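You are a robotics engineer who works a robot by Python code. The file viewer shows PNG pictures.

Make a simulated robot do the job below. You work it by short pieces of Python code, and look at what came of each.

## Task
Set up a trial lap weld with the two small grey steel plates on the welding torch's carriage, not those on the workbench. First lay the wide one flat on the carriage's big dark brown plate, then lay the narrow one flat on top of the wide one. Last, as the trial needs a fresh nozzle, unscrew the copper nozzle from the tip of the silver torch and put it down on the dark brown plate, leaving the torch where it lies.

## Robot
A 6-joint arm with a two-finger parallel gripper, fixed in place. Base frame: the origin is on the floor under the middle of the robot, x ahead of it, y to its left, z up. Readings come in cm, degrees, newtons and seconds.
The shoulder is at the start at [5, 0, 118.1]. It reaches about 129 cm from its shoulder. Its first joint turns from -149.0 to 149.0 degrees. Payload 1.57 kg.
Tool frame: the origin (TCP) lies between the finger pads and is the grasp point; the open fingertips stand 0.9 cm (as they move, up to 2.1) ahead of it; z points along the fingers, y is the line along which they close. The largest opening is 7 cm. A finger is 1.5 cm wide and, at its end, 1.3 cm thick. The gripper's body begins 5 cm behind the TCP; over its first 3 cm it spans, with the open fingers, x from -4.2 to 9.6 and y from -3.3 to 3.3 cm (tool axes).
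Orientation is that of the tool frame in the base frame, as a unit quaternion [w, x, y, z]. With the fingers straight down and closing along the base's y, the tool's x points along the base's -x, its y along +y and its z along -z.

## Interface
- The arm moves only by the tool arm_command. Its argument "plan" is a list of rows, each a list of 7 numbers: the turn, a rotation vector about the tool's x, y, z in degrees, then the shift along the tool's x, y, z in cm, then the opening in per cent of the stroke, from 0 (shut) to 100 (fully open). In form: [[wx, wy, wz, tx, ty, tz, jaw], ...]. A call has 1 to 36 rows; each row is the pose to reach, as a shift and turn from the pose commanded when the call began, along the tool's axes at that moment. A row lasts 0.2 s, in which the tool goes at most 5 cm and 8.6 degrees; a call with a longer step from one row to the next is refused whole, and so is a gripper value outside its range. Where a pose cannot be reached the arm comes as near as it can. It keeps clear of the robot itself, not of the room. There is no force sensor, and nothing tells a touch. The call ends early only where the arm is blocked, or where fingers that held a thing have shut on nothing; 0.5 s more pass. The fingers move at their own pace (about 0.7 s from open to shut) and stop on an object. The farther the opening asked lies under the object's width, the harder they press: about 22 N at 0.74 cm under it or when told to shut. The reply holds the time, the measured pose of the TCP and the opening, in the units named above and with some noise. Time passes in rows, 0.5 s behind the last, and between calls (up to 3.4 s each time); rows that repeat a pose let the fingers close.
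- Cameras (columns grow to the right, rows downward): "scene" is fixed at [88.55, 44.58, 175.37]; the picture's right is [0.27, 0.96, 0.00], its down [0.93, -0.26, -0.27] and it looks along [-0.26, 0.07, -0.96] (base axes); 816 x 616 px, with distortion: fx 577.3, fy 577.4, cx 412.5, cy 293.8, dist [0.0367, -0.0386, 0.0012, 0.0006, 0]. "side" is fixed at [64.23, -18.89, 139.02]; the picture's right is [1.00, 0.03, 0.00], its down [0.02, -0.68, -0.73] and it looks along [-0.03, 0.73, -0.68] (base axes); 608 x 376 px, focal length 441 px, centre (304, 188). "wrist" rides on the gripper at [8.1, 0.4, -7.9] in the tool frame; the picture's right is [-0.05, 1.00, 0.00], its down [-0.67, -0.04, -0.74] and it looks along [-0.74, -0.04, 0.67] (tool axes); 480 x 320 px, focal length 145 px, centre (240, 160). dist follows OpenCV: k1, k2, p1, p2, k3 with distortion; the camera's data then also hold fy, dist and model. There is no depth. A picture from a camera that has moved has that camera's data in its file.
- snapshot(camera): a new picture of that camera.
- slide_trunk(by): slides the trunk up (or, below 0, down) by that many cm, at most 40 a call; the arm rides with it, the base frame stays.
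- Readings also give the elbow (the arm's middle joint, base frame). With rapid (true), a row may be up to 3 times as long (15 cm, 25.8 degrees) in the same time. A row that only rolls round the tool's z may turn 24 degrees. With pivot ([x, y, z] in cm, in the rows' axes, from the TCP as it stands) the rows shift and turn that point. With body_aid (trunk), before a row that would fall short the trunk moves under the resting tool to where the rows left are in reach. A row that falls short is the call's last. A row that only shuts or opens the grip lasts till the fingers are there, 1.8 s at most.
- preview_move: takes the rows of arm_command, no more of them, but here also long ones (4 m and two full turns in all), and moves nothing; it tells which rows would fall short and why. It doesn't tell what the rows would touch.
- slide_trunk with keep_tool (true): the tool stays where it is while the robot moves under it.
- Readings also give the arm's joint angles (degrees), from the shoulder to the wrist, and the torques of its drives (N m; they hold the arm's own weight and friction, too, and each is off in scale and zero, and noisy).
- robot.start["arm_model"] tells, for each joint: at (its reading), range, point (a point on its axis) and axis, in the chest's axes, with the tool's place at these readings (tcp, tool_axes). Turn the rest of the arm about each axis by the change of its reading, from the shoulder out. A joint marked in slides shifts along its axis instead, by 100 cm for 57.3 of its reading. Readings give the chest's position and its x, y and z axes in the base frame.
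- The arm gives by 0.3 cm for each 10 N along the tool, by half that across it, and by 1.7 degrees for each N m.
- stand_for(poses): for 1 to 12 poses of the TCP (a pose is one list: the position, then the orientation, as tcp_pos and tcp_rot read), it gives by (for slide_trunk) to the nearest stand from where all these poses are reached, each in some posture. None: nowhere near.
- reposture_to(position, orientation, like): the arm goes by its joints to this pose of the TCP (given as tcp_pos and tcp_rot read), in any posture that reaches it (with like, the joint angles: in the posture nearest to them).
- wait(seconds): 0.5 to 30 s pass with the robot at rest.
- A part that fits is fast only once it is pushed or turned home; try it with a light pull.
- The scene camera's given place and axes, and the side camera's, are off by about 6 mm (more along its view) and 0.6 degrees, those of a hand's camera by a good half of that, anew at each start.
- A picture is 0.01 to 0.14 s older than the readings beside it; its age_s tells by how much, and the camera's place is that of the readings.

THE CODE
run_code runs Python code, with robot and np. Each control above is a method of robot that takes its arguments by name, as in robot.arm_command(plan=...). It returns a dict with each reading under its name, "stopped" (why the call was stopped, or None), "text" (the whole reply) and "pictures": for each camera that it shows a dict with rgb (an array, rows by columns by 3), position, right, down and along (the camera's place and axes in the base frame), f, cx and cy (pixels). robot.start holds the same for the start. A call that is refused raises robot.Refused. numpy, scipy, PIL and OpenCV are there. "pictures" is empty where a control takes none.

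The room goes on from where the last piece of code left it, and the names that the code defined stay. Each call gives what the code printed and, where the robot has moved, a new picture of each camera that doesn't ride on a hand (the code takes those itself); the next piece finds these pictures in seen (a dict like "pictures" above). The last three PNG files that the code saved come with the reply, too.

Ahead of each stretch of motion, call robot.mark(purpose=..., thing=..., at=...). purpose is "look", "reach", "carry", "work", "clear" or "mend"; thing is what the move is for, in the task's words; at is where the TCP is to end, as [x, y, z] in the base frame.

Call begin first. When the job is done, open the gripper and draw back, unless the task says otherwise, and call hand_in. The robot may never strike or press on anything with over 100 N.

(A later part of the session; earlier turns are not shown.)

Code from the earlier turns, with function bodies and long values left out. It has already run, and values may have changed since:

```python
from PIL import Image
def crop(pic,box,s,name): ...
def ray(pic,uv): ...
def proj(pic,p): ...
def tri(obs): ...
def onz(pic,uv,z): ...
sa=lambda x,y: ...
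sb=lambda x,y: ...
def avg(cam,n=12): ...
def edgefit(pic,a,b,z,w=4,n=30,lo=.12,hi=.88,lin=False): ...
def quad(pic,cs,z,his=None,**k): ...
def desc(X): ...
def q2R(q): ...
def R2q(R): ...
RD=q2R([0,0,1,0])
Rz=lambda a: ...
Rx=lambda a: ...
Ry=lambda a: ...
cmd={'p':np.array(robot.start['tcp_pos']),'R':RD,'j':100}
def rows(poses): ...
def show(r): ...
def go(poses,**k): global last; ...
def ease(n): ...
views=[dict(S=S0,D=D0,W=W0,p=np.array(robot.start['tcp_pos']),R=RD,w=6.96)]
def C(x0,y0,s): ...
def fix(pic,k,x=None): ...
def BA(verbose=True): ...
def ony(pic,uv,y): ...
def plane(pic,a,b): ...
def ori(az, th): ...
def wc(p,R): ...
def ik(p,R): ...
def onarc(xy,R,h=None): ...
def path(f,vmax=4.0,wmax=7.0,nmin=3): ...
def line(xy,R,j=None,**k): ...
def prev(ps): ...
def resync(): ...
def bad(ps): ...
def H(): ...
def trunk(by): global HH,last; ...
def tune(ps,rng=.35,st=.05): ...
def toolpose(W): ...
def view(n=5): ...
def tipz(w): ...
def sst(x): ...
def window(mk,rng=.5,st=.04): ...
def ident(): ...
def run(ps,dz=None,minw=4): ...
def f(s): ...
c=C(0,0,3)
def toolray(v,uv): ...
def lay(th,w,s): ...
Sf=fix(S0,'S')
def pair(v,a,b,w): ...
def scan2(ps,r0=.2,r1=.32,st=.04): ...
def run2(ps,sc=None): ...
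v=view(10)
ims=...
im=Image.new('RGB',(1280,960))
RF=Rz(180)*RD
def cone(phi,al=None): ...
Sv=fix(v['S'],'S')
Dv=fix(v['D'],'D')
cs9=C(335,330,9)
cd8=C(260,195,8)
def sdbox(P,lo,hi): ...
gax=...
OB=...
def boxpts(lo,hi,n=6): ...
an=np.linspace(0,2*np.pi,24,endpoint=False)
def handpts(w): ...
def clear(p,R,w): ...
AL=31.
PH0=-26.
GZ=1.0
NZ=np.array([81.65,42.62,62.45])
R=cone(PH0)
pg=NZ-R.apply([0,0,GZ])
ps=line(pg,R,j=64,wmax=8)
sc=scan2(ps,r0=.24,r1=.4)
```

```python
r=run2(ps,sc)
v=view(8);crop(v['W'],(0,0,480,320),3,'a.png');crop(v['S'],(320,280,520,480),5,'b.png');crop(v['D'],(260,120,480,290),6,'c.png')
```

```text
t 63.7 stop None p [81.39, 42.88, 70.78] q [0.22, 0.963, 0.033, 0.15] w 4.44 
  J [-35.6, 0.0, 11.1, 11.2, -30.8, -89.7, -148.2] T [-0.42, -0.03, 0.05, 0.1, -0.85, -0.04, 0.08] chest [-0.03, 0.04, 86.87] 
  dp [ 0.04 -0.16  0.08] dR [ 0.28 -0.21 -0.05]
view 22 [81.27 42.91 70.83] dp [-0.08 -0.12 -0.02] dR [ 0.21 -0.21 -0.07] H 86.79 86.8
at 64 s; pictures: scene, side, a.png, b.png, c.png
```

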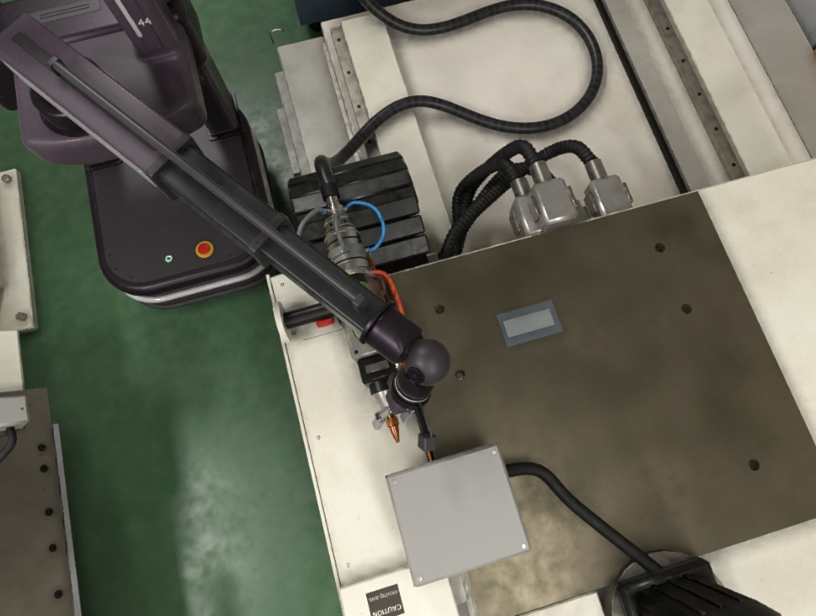

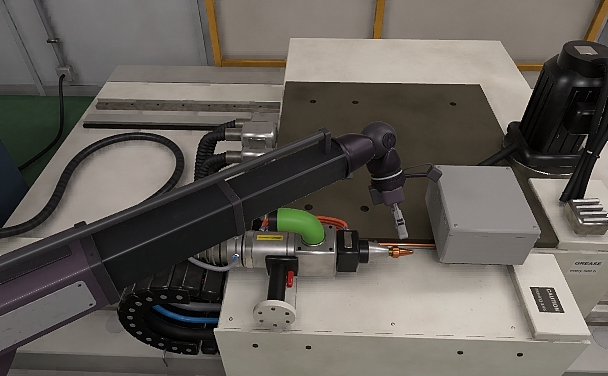

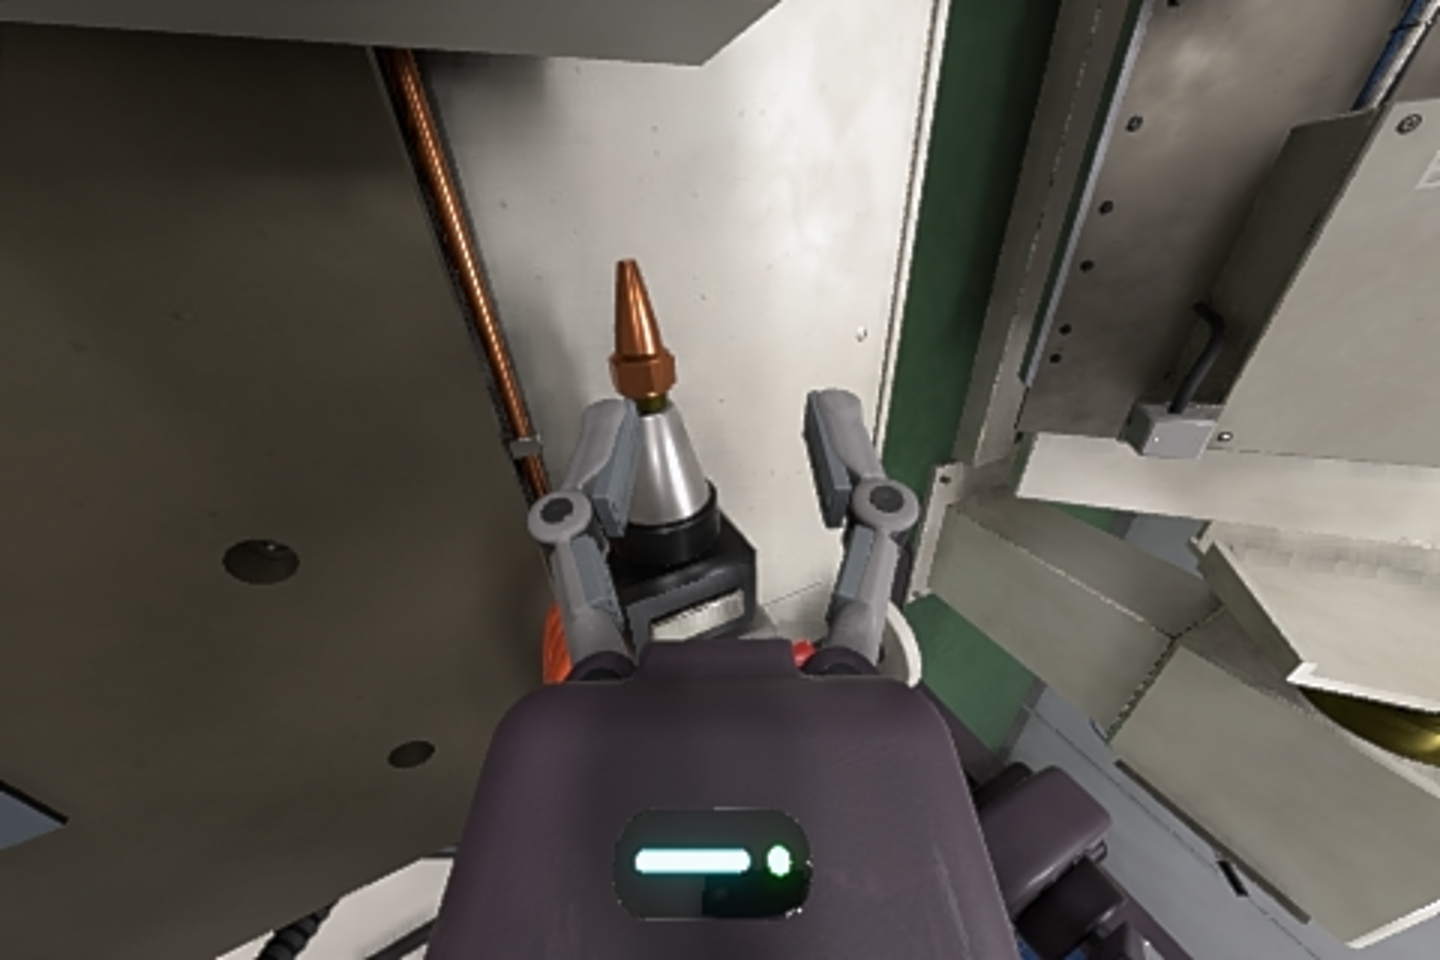

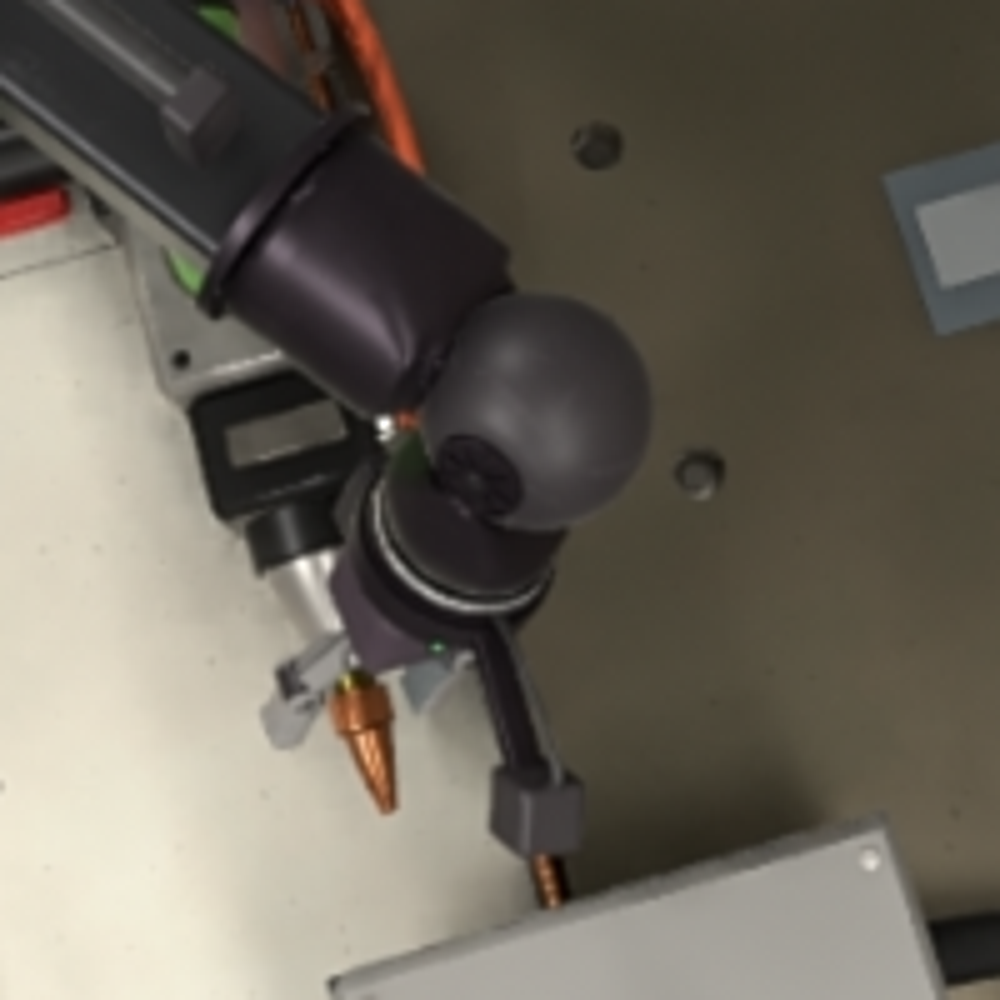

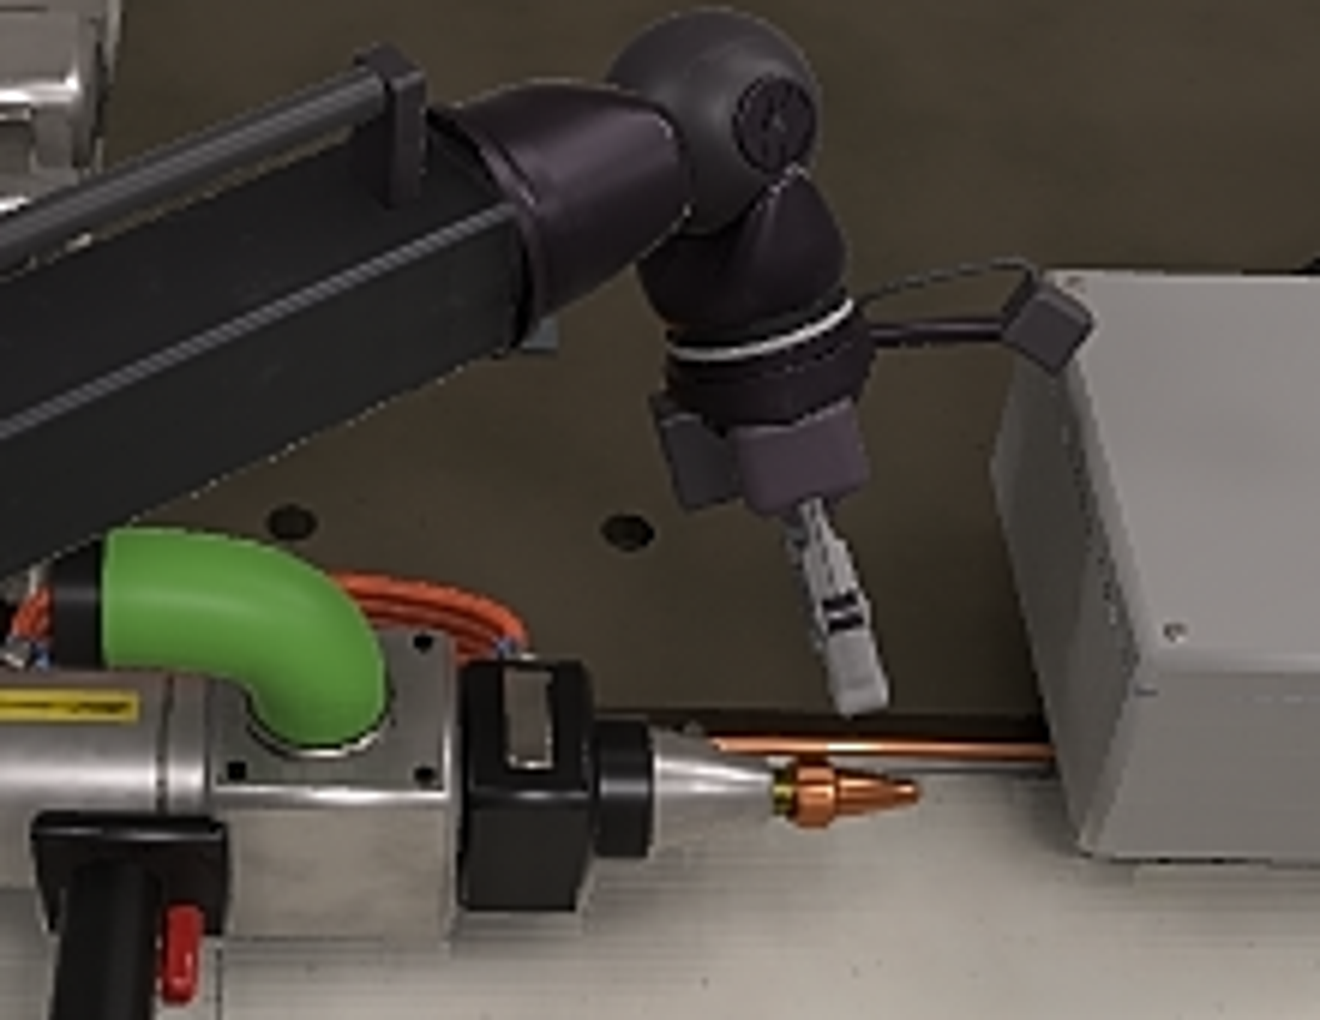

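```python
Wv=fix(v['W'],'W')
for k,a,b,w_ in [('tip',(563,1012),(1227,457),(626,262)),('collar',(517,826),(1086,456),(643.5,373))]:
    print(k,*tri([(Sv,cs9(*a)),(Dv,cd8(*b)),(Wv,c(*w_))]),onz(Wv,c(*w_),62.45))
print('cam end',ony(Dv,C(260,120,6)(1092,322),47.5))
r=trunk(pg[2]-v['p'][2])
v=view(8);crop(v['W'],(165,60,315,220),7,'a.png');crop(v['S'],(320,280,520,480),5,'b.png');crop(v['D'],(260,120,480,290),6,'c.png')
```

```text
tip [85.4  42.55 62.73] [0.08 0.08 0.11] [85.27 42.45 62.45]
collar [81.51 42.53 62.71] [0.14 0.16 0.13] [81.31 42.4  62.45]
cam end [88.74 47.5  81.27]
t 65.1 stop None p [81.28, 42.96, 63.26] q [0.222, 0.963, 0.034, 0.15] w 4.44 
  J [-35.7, 0.0, 11.1, 11.2, -31.1, -89.9, -148.1] T [-0.22, -0.03, -0.06, -0.17, -0.73, 0.05, 0.01] chest [0.09, -0.09, 79.17] 
  dp [-0.07 -0.08 -0.06] dR [ 0.05 -0.2   0.02]
view 23 [81.14 42.84 63.31] dp [-0.21 -0.19 -0.01] dR [-0.02 -0.19 -0.16] H 79.24 79.27
at 65 s; pictures: scene, side, a.png, b.png, c.png
```

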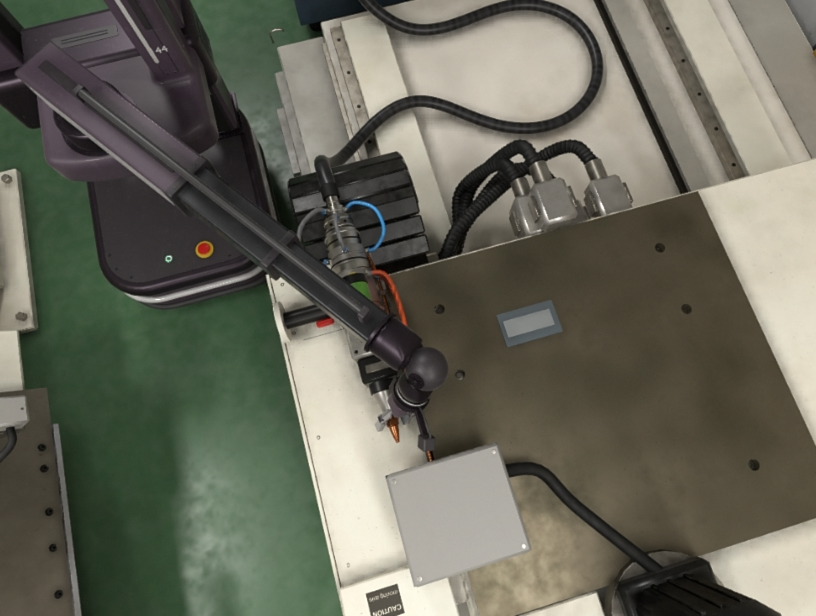

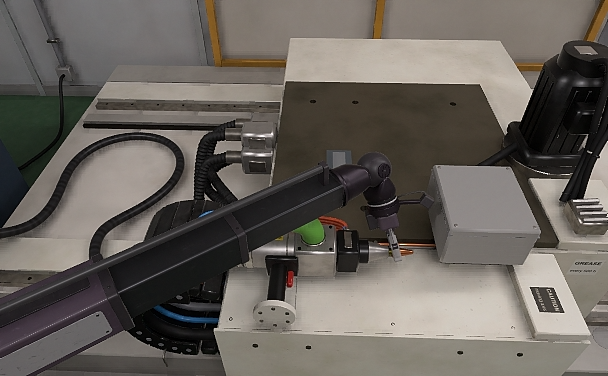

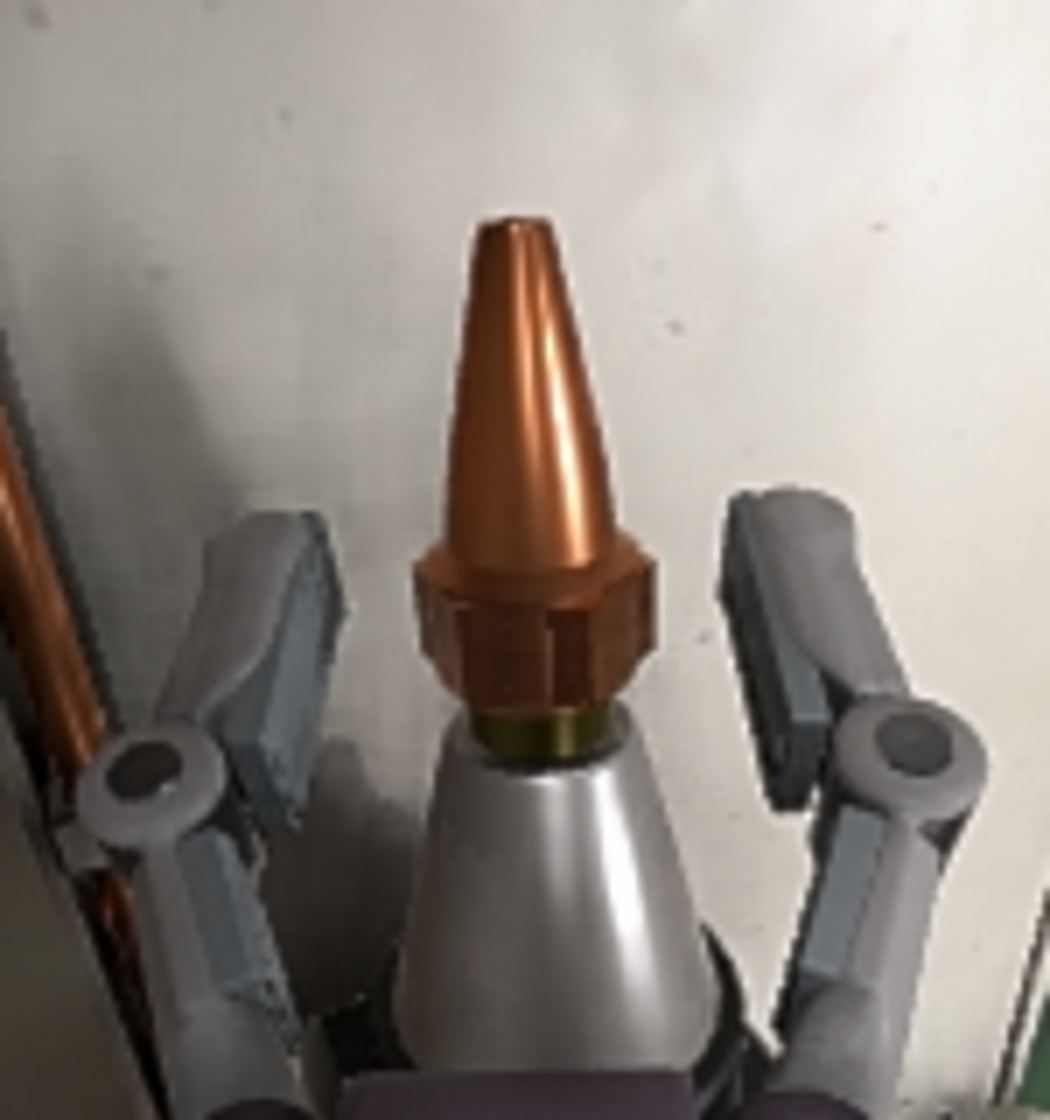

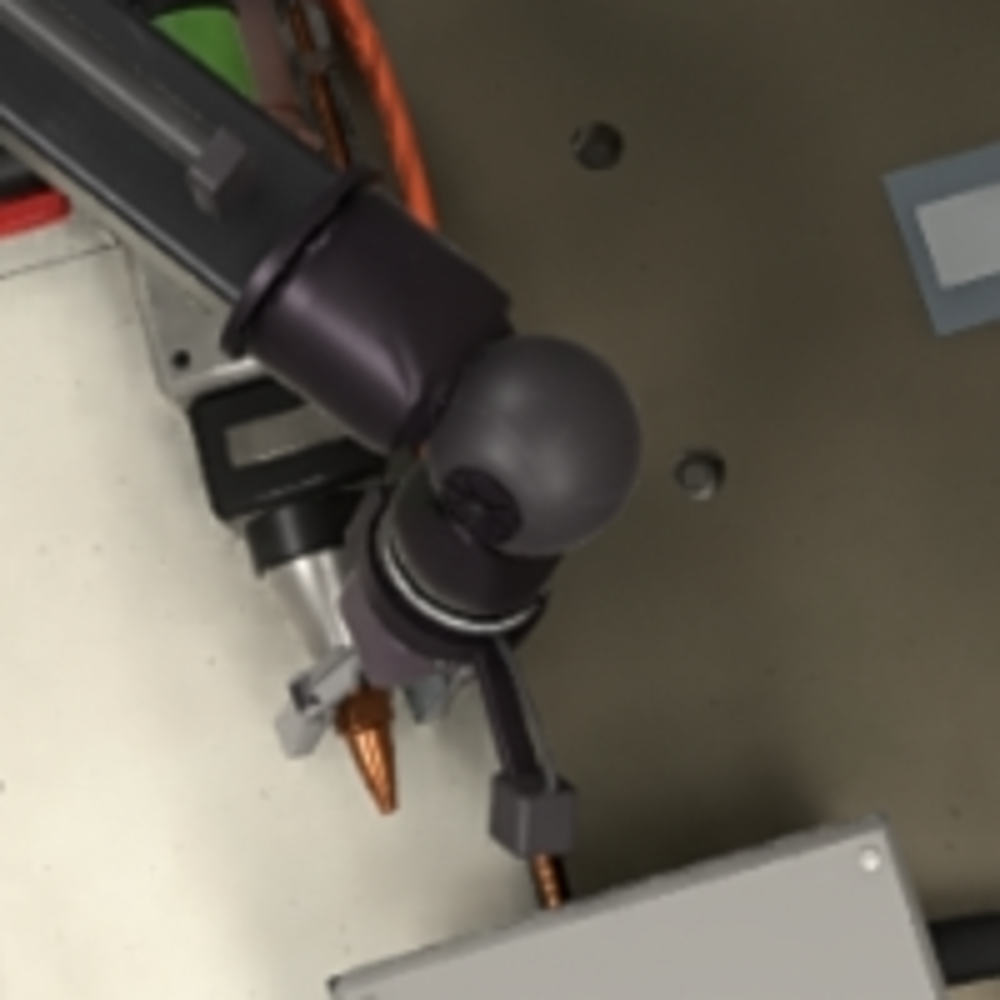

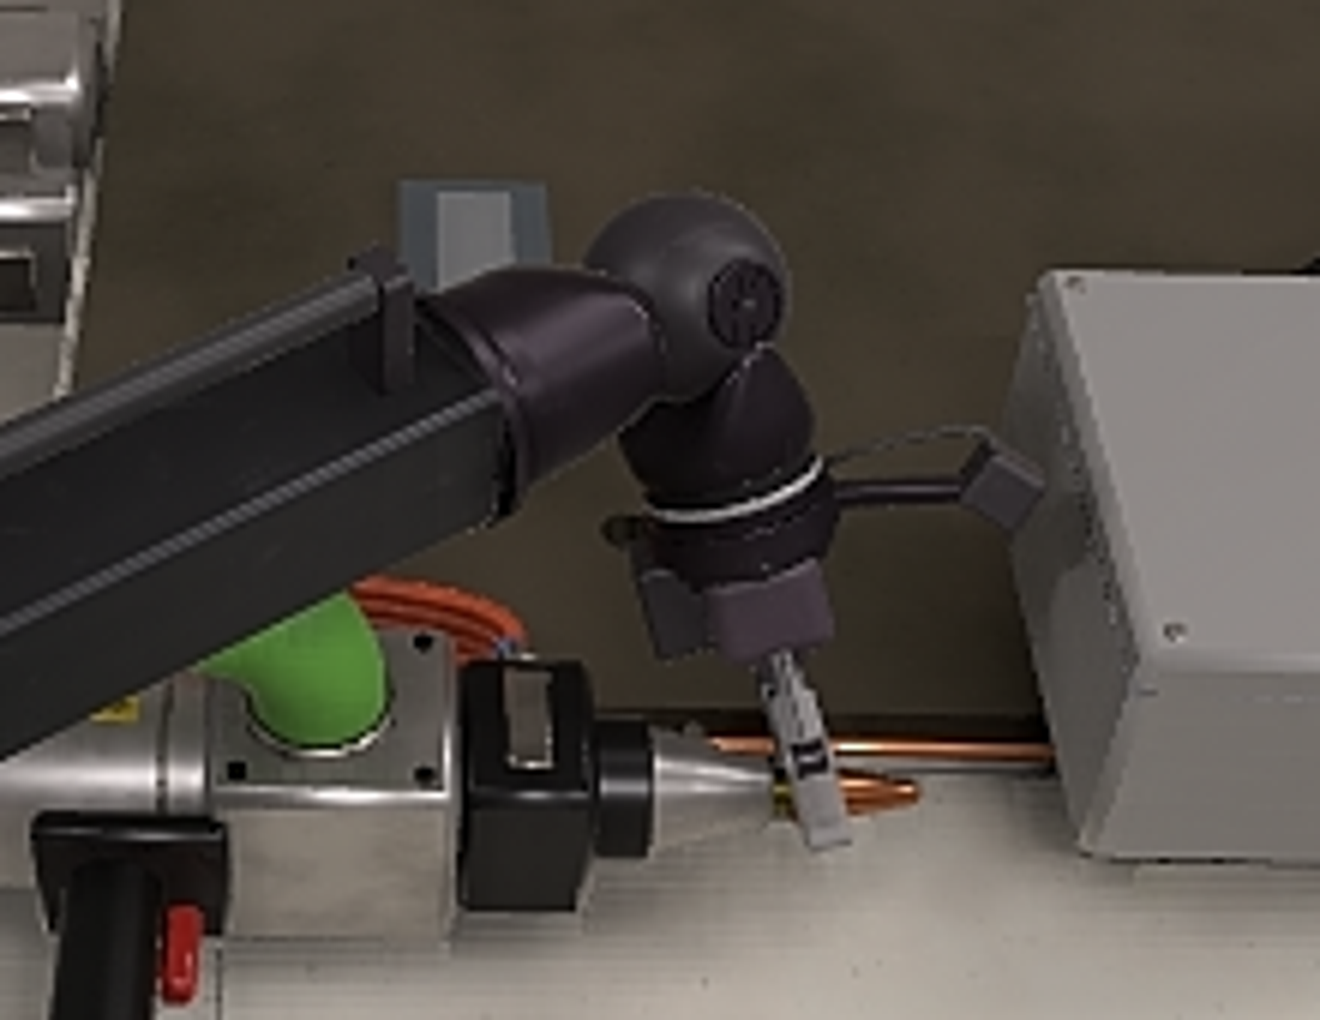

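```python
c8=C(165,60,7)
W22=fix(views[22]['W'],'W');W23=fix(v['W'],'W')
for a,b in [((626,262),(513,222)),((643.5,373),(536.5,600))]:
    X,e_=tri([(W22,c(*a)),(W23,c8(*b))]);print(X,e_,v['R'].inv().apply(X-v['p']))
for z in (62.3,62.45,62.6): X=onz(W23,c8(536.5,600),z);print(X,v['R'].inv().apply(X-v['p']),onz(W23,c8(513,222),z),onz(W23,c8(556,1000),z))
print(pair(v,c8(417,605),c8(656,595),2.5))
X,e_=tri([(W23,c8(513,222)),(Dv,cd8(1227,457)),(Sv,cs9(563,1012))]);print(X,e_)
def G(): return cmd['p']+cmd['R'].apply([0,0,GZ])
def conepsi(psi):   # even pace along the cone
    a=np.radians(AL);phi=np.degrees(np.arctan(np.tan(a)*np.sin(np.radians(psi))));return cone(phi)
def psi_of(phi): return np.degrees(np.arcsin(np.tan(np.radians(phi))/np.tan(np.radians(AL))))
def trap(n,k=3):
    w=np.minimum(1,np.minimum(np.arange(1,n+1),np.arange(n,0,-1))/k);return np.cumsum(w)/w.sum()
def stroke(g0,g1,ph0,ph1,j,n=14):
    out=[]
    for s in trap(n):
        R=conepsi(psi_of(ph0)+(psi_of(ph1)-psi_of(ph0))*s);g=np.array(g0)+(np.array(g1)-g0)*s
        out.append((onarc(g-R.apply([0,0,GZ]),R),R,j))
    return out
g=G();print(g)
ps=stroke(g,g,PH0,27,20)
window(lambda d:[(p+[0,0,d],R,j) for p,R,j in ps[:5]],rng=.6);window(lambda d:[(p+[0,0,d],R,j) for p,R,j in ps],rng=.6)
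```

```text
[85.28 42.59 63.02] [0.03 0.03] [3.83 0.08 1.61]
[81.36 42.38 62.5 ] [0.05 0.05] [-0.07  0.07  0.95]
[81.29 42.25 62.3 ] [-0.21  0.09  1.16] [85.17 42.28 62.3 ] [74.94 42.28 62.3 ]
[81.37 42.31 62.45] [-0.08  0.1   1.03] [85.19 42.34 62.45] [75.12 42.35 62.45]
[81.45 42.38 62.6 ] [0.04 0.1  0.89] [85.21 42.41 62.6 ] [75.29 42.42 62.6 ]
(array([ 0.37, -1.14,  0.53]), array([0.37, 1.36, 0.53]))
[85.37 42.53 62.78] [0.15 0.1  0.11]
[81.65 42.62 62.47]
    .........#############......... 0.0
    .........#############......... 0.0
at 65 s; pictures: scene, side
```

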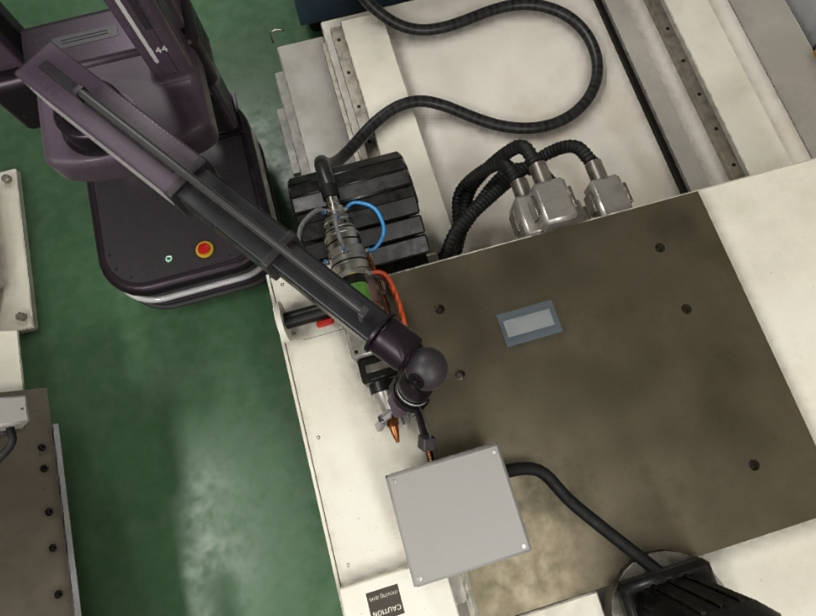

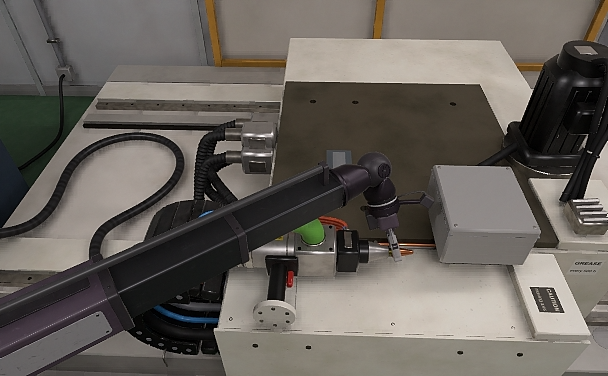

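```python
GZ=.85;g=G()+[0.03,-.1,0];R=cmd['R']
p=onarc(g-R.apply([0,0,GZ]),R)
robot.mark(purpose='work',thing='copper nozzle',at=[float(x) for x in g-cone(27).apply([0,0,GZ])])
ps=[(p,R,48),(p,R,18)]+stroke(g,g,PH0,0,18,n=9)
r=run(ps)
def look(n=5):
    v=view(n);crop(v['W'],(165,60,315,220),6,'a.png')
    a=Image.fromarray(v['S']['rgb']).crop((260,190,480,480)).resize((660,870),Image.BICUBIC);b=Image.fromarray(v['D']['rgb']).crop((280,150,454,324)).resize((870,870),Image.BICUBIC)
    im=Image.new('RGB',(1530,870));im.paste(a,(0,0));im.paste(b,(660,0));im.save('b.png');return v
v=look()
```

```text
tune 11 ...##########..
t 67.9 stop None p [81.24, 42.47, 63.43] q [0.001, 0.964, -0.001, 0.267] w 2.22 
  J [-32.6, 0.0, 8.8, 9.0, -18.0, -64.4, -143.1] T [-1.44, -0.03, -0.06, -0.01, -0.28, 1.17, 0.08] chest [0.08, 0.03, 79.31] 
  dp [ 0.04 -0.11  0.11] dR [-0.08  0.04 -0.14]
view 24 [81.07 42.4  63.3 ] dp [-0.13 -0.18 -0.02] dR [ 0.02 -0.05 -0.28] H 79.25 79.27
at 68 s; pictures: scene, side, a.png, b.png
```

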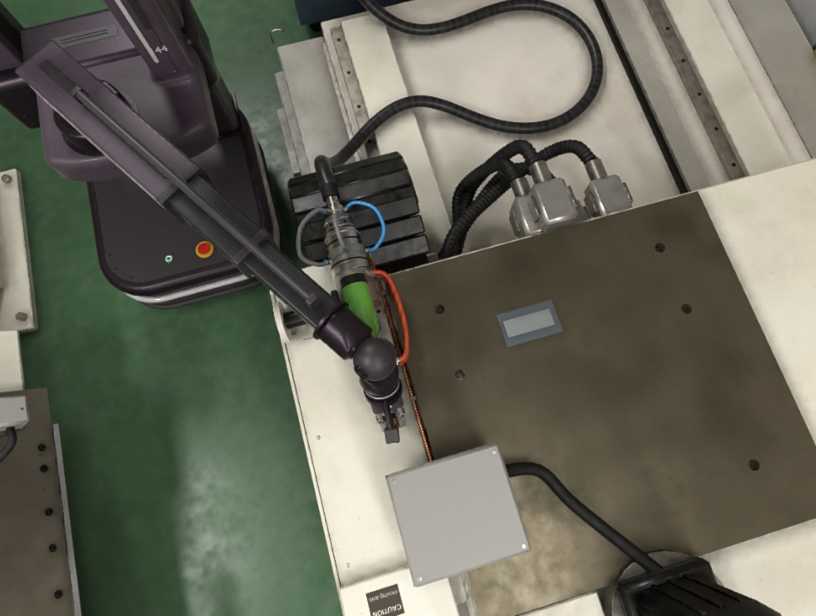

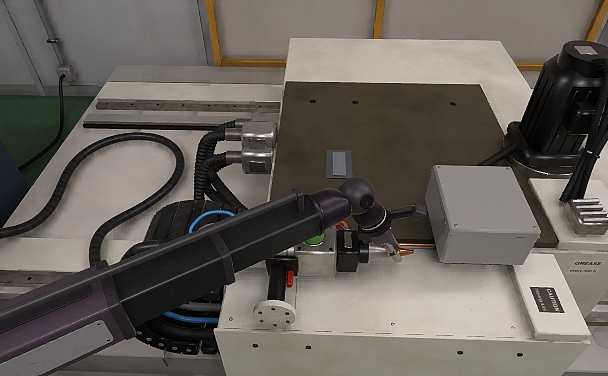

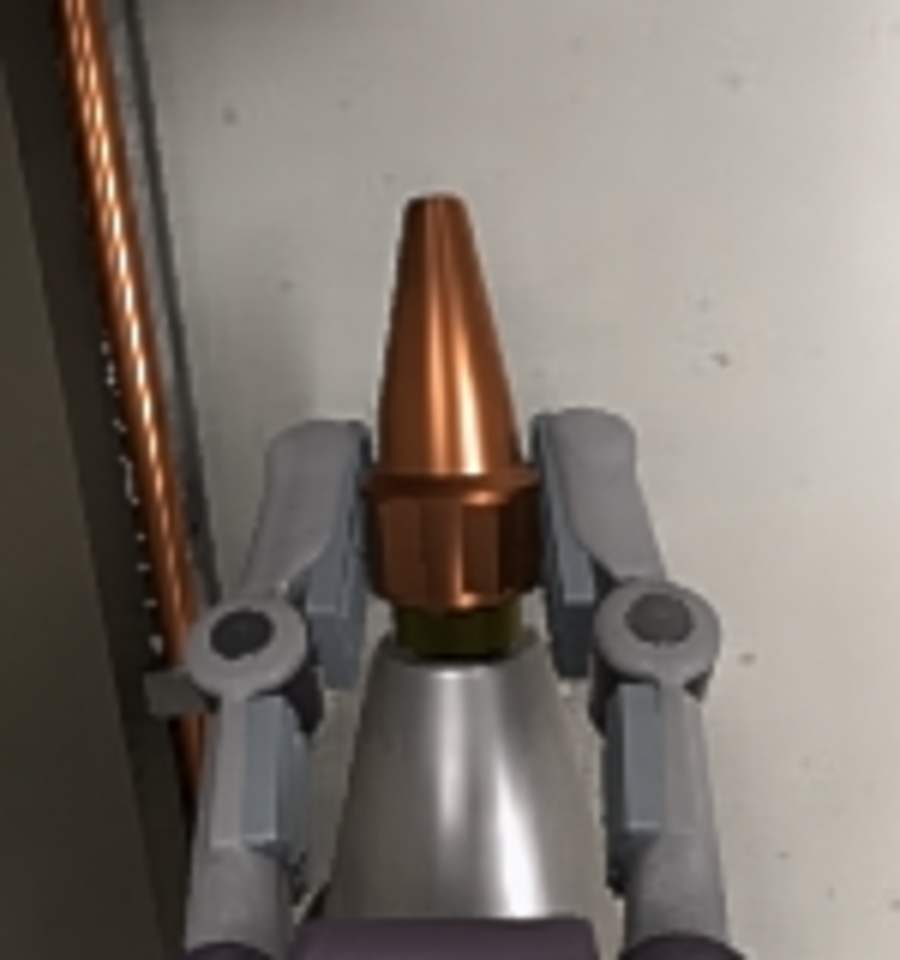

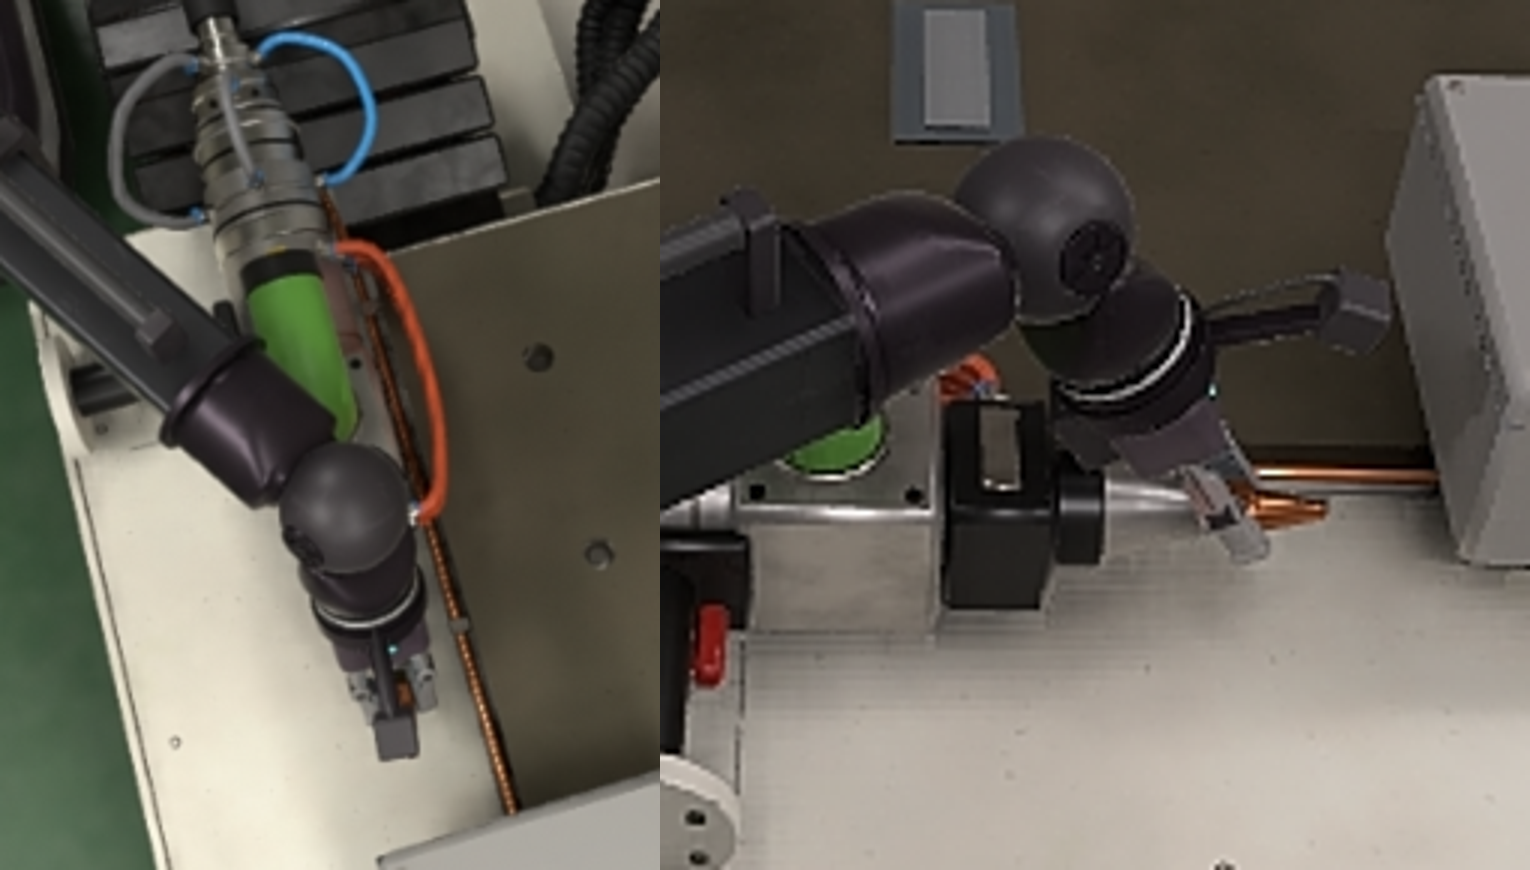

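```python
r=run(stroke(g,g,0,27,18,n=9))
v=look()
def strip(idx,name='c.png'):
    im=Image.new('RGB',(480*min(3,len(idx)),600*((len(idx)+2)//3)))
    for i,k in enumerate(idx):
        a=np.clip((views[k]['W']['f32'][125:175,221:261]/255)**.7*1.25*255,0,255).astype(np.uint8)
        im.paste(Image.fromarray(a).resize((480,600),Image.LANCZOS),(480*(i%3),600*(i//3)))
    im.save(name)
strip([23,24,25])
```

```text
tune 9 ..###########..
t 69.9 stop None p [81.49, 42.1, 63.28] q [-0.231, 0.963, -0.033, 0.137] w 2.18 
  J [-25.5, 0.0, 8.8, 8.9, 17.7, -63.9, -154.7] T [-4.64, -0.02, -3.43, -2.71, 1.46, -0.52, -0.05] chest [0.08, 0.01, 79.31] 
  dp [ 0.09 -0.11 -0.04] dR [-0.02 -0.31 -0.17]
view 25 [81.49 42.04 63.19] dp [ 0.08 -0.17 -0.13] dR [-0.16 -0.42 -0.14] H 79.13 79.27
at 70 s; pictures: scene, side, a.png, b.png, c.png
```

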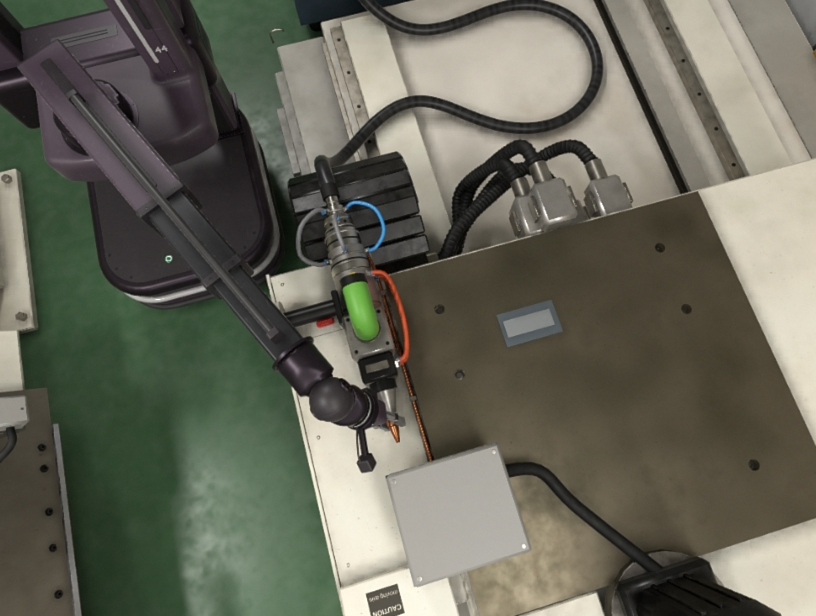

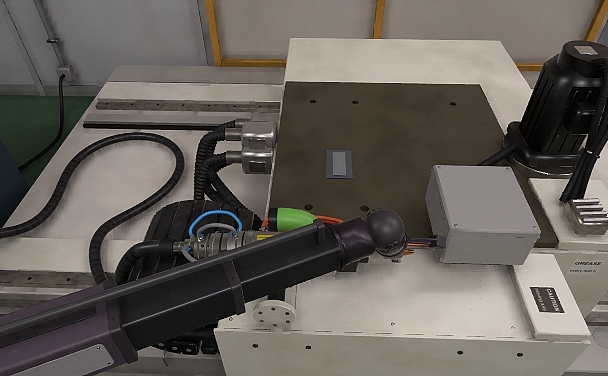

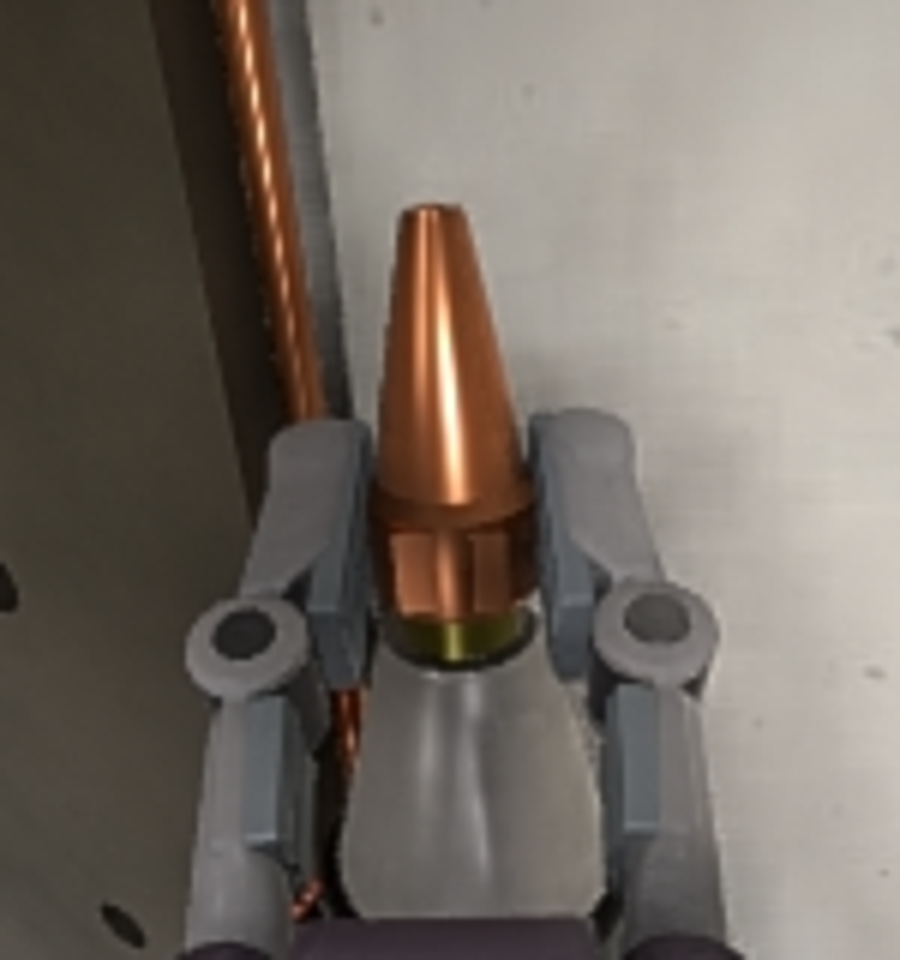

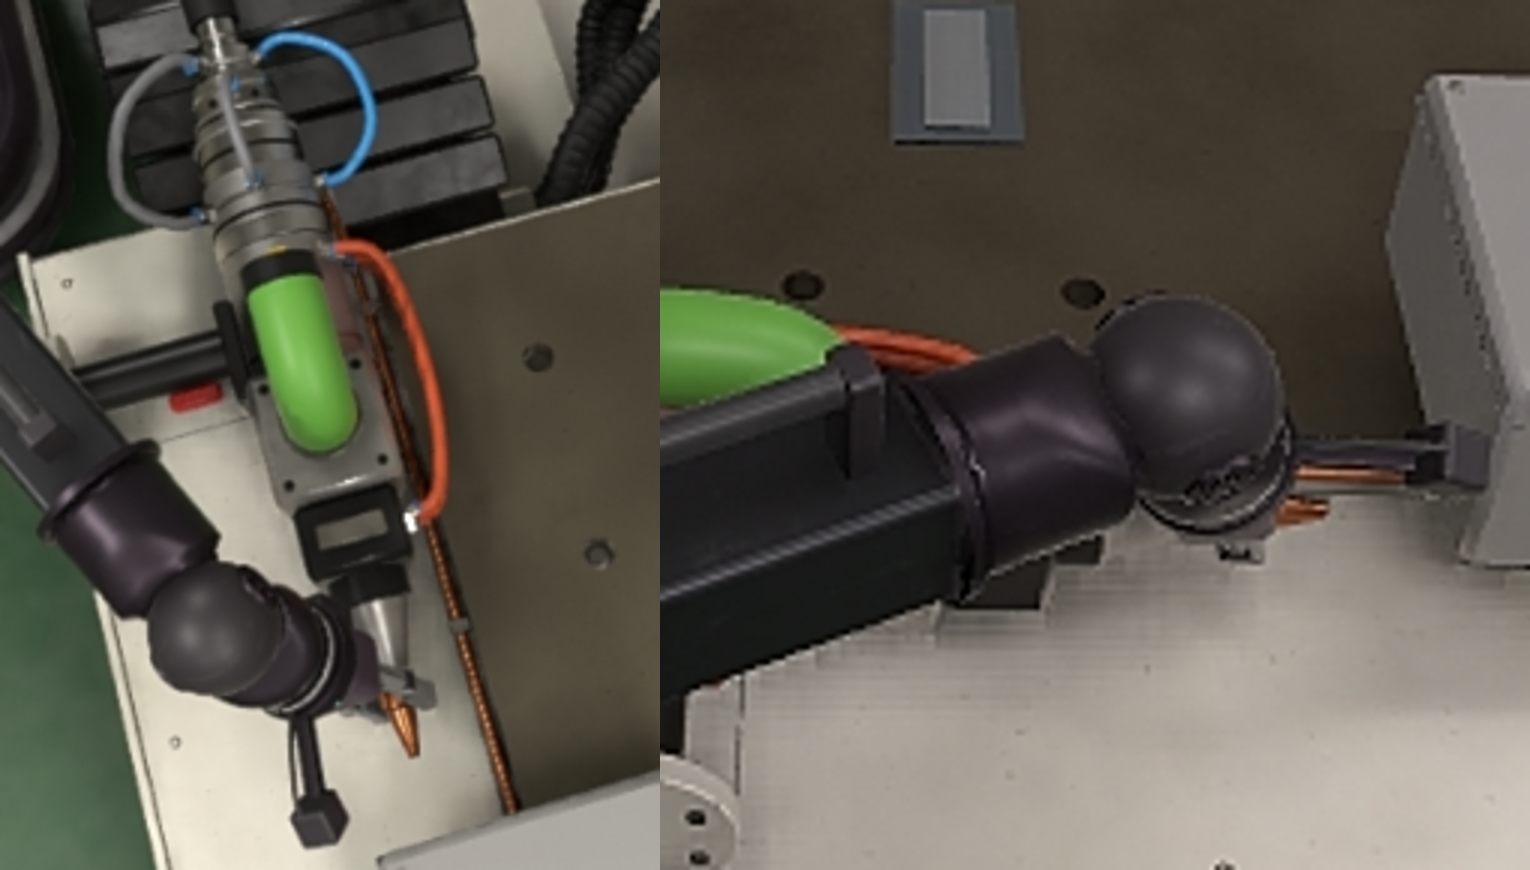

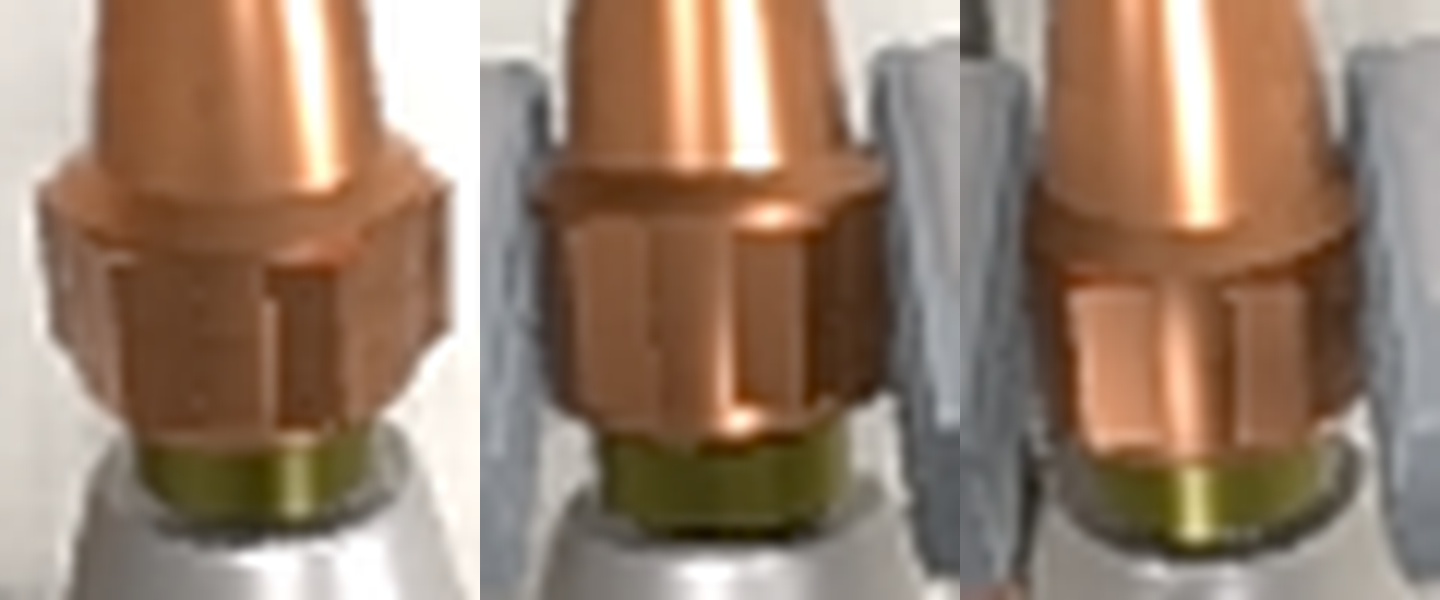

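```python
PH0=-27;PH1=27;nst=1
def cycle():
    global g,nst
    ps=[(cmd['p'].copy(),cmd['R'],47)];g1=g+[.02,0,0]
    ps+=stroke(g,g1,PH1,PH0,47,n=11);ps.append((ps[-1][0],ps[-1][1],20));ps+=stroke(g1,g1,PH0,PH1,20,n=14)
    robot.mark(purpose='work',thing='copper nozzle',at=[float(x) for x in ps[-1][0]])
    r=run(ps);g=g1;nst+=1;return r
r=cycle();v=look();strip([25,len(views)-1])
```

```text
tune 27 ...########....
t 76.6 stop None p [81.48, 42.05, 63.41] q [-0.232, 0.962, -0.034, 0.139] w 2.18 
  J [-25.5, 0.0, 8.8, 8.9, 17.7, -63.7, -154.6] T [-1.26, -0.03, -1.91, -1.46, 0.61, -0.22, 0.1] chest [0.06, 0.02, 79.28] 
  dp [ 0.06 -0.16  0.09] dR [ 0.12 -0.52 -0.33]
view 26 [81.35 41.99 63.42] dp [-0.07 -0.22  0.09] dR [ 0.07 -0.55 -0.32] H 79.31 79.27
at 77 s; pictures: scene, side, a.png, b.png, c.png
```

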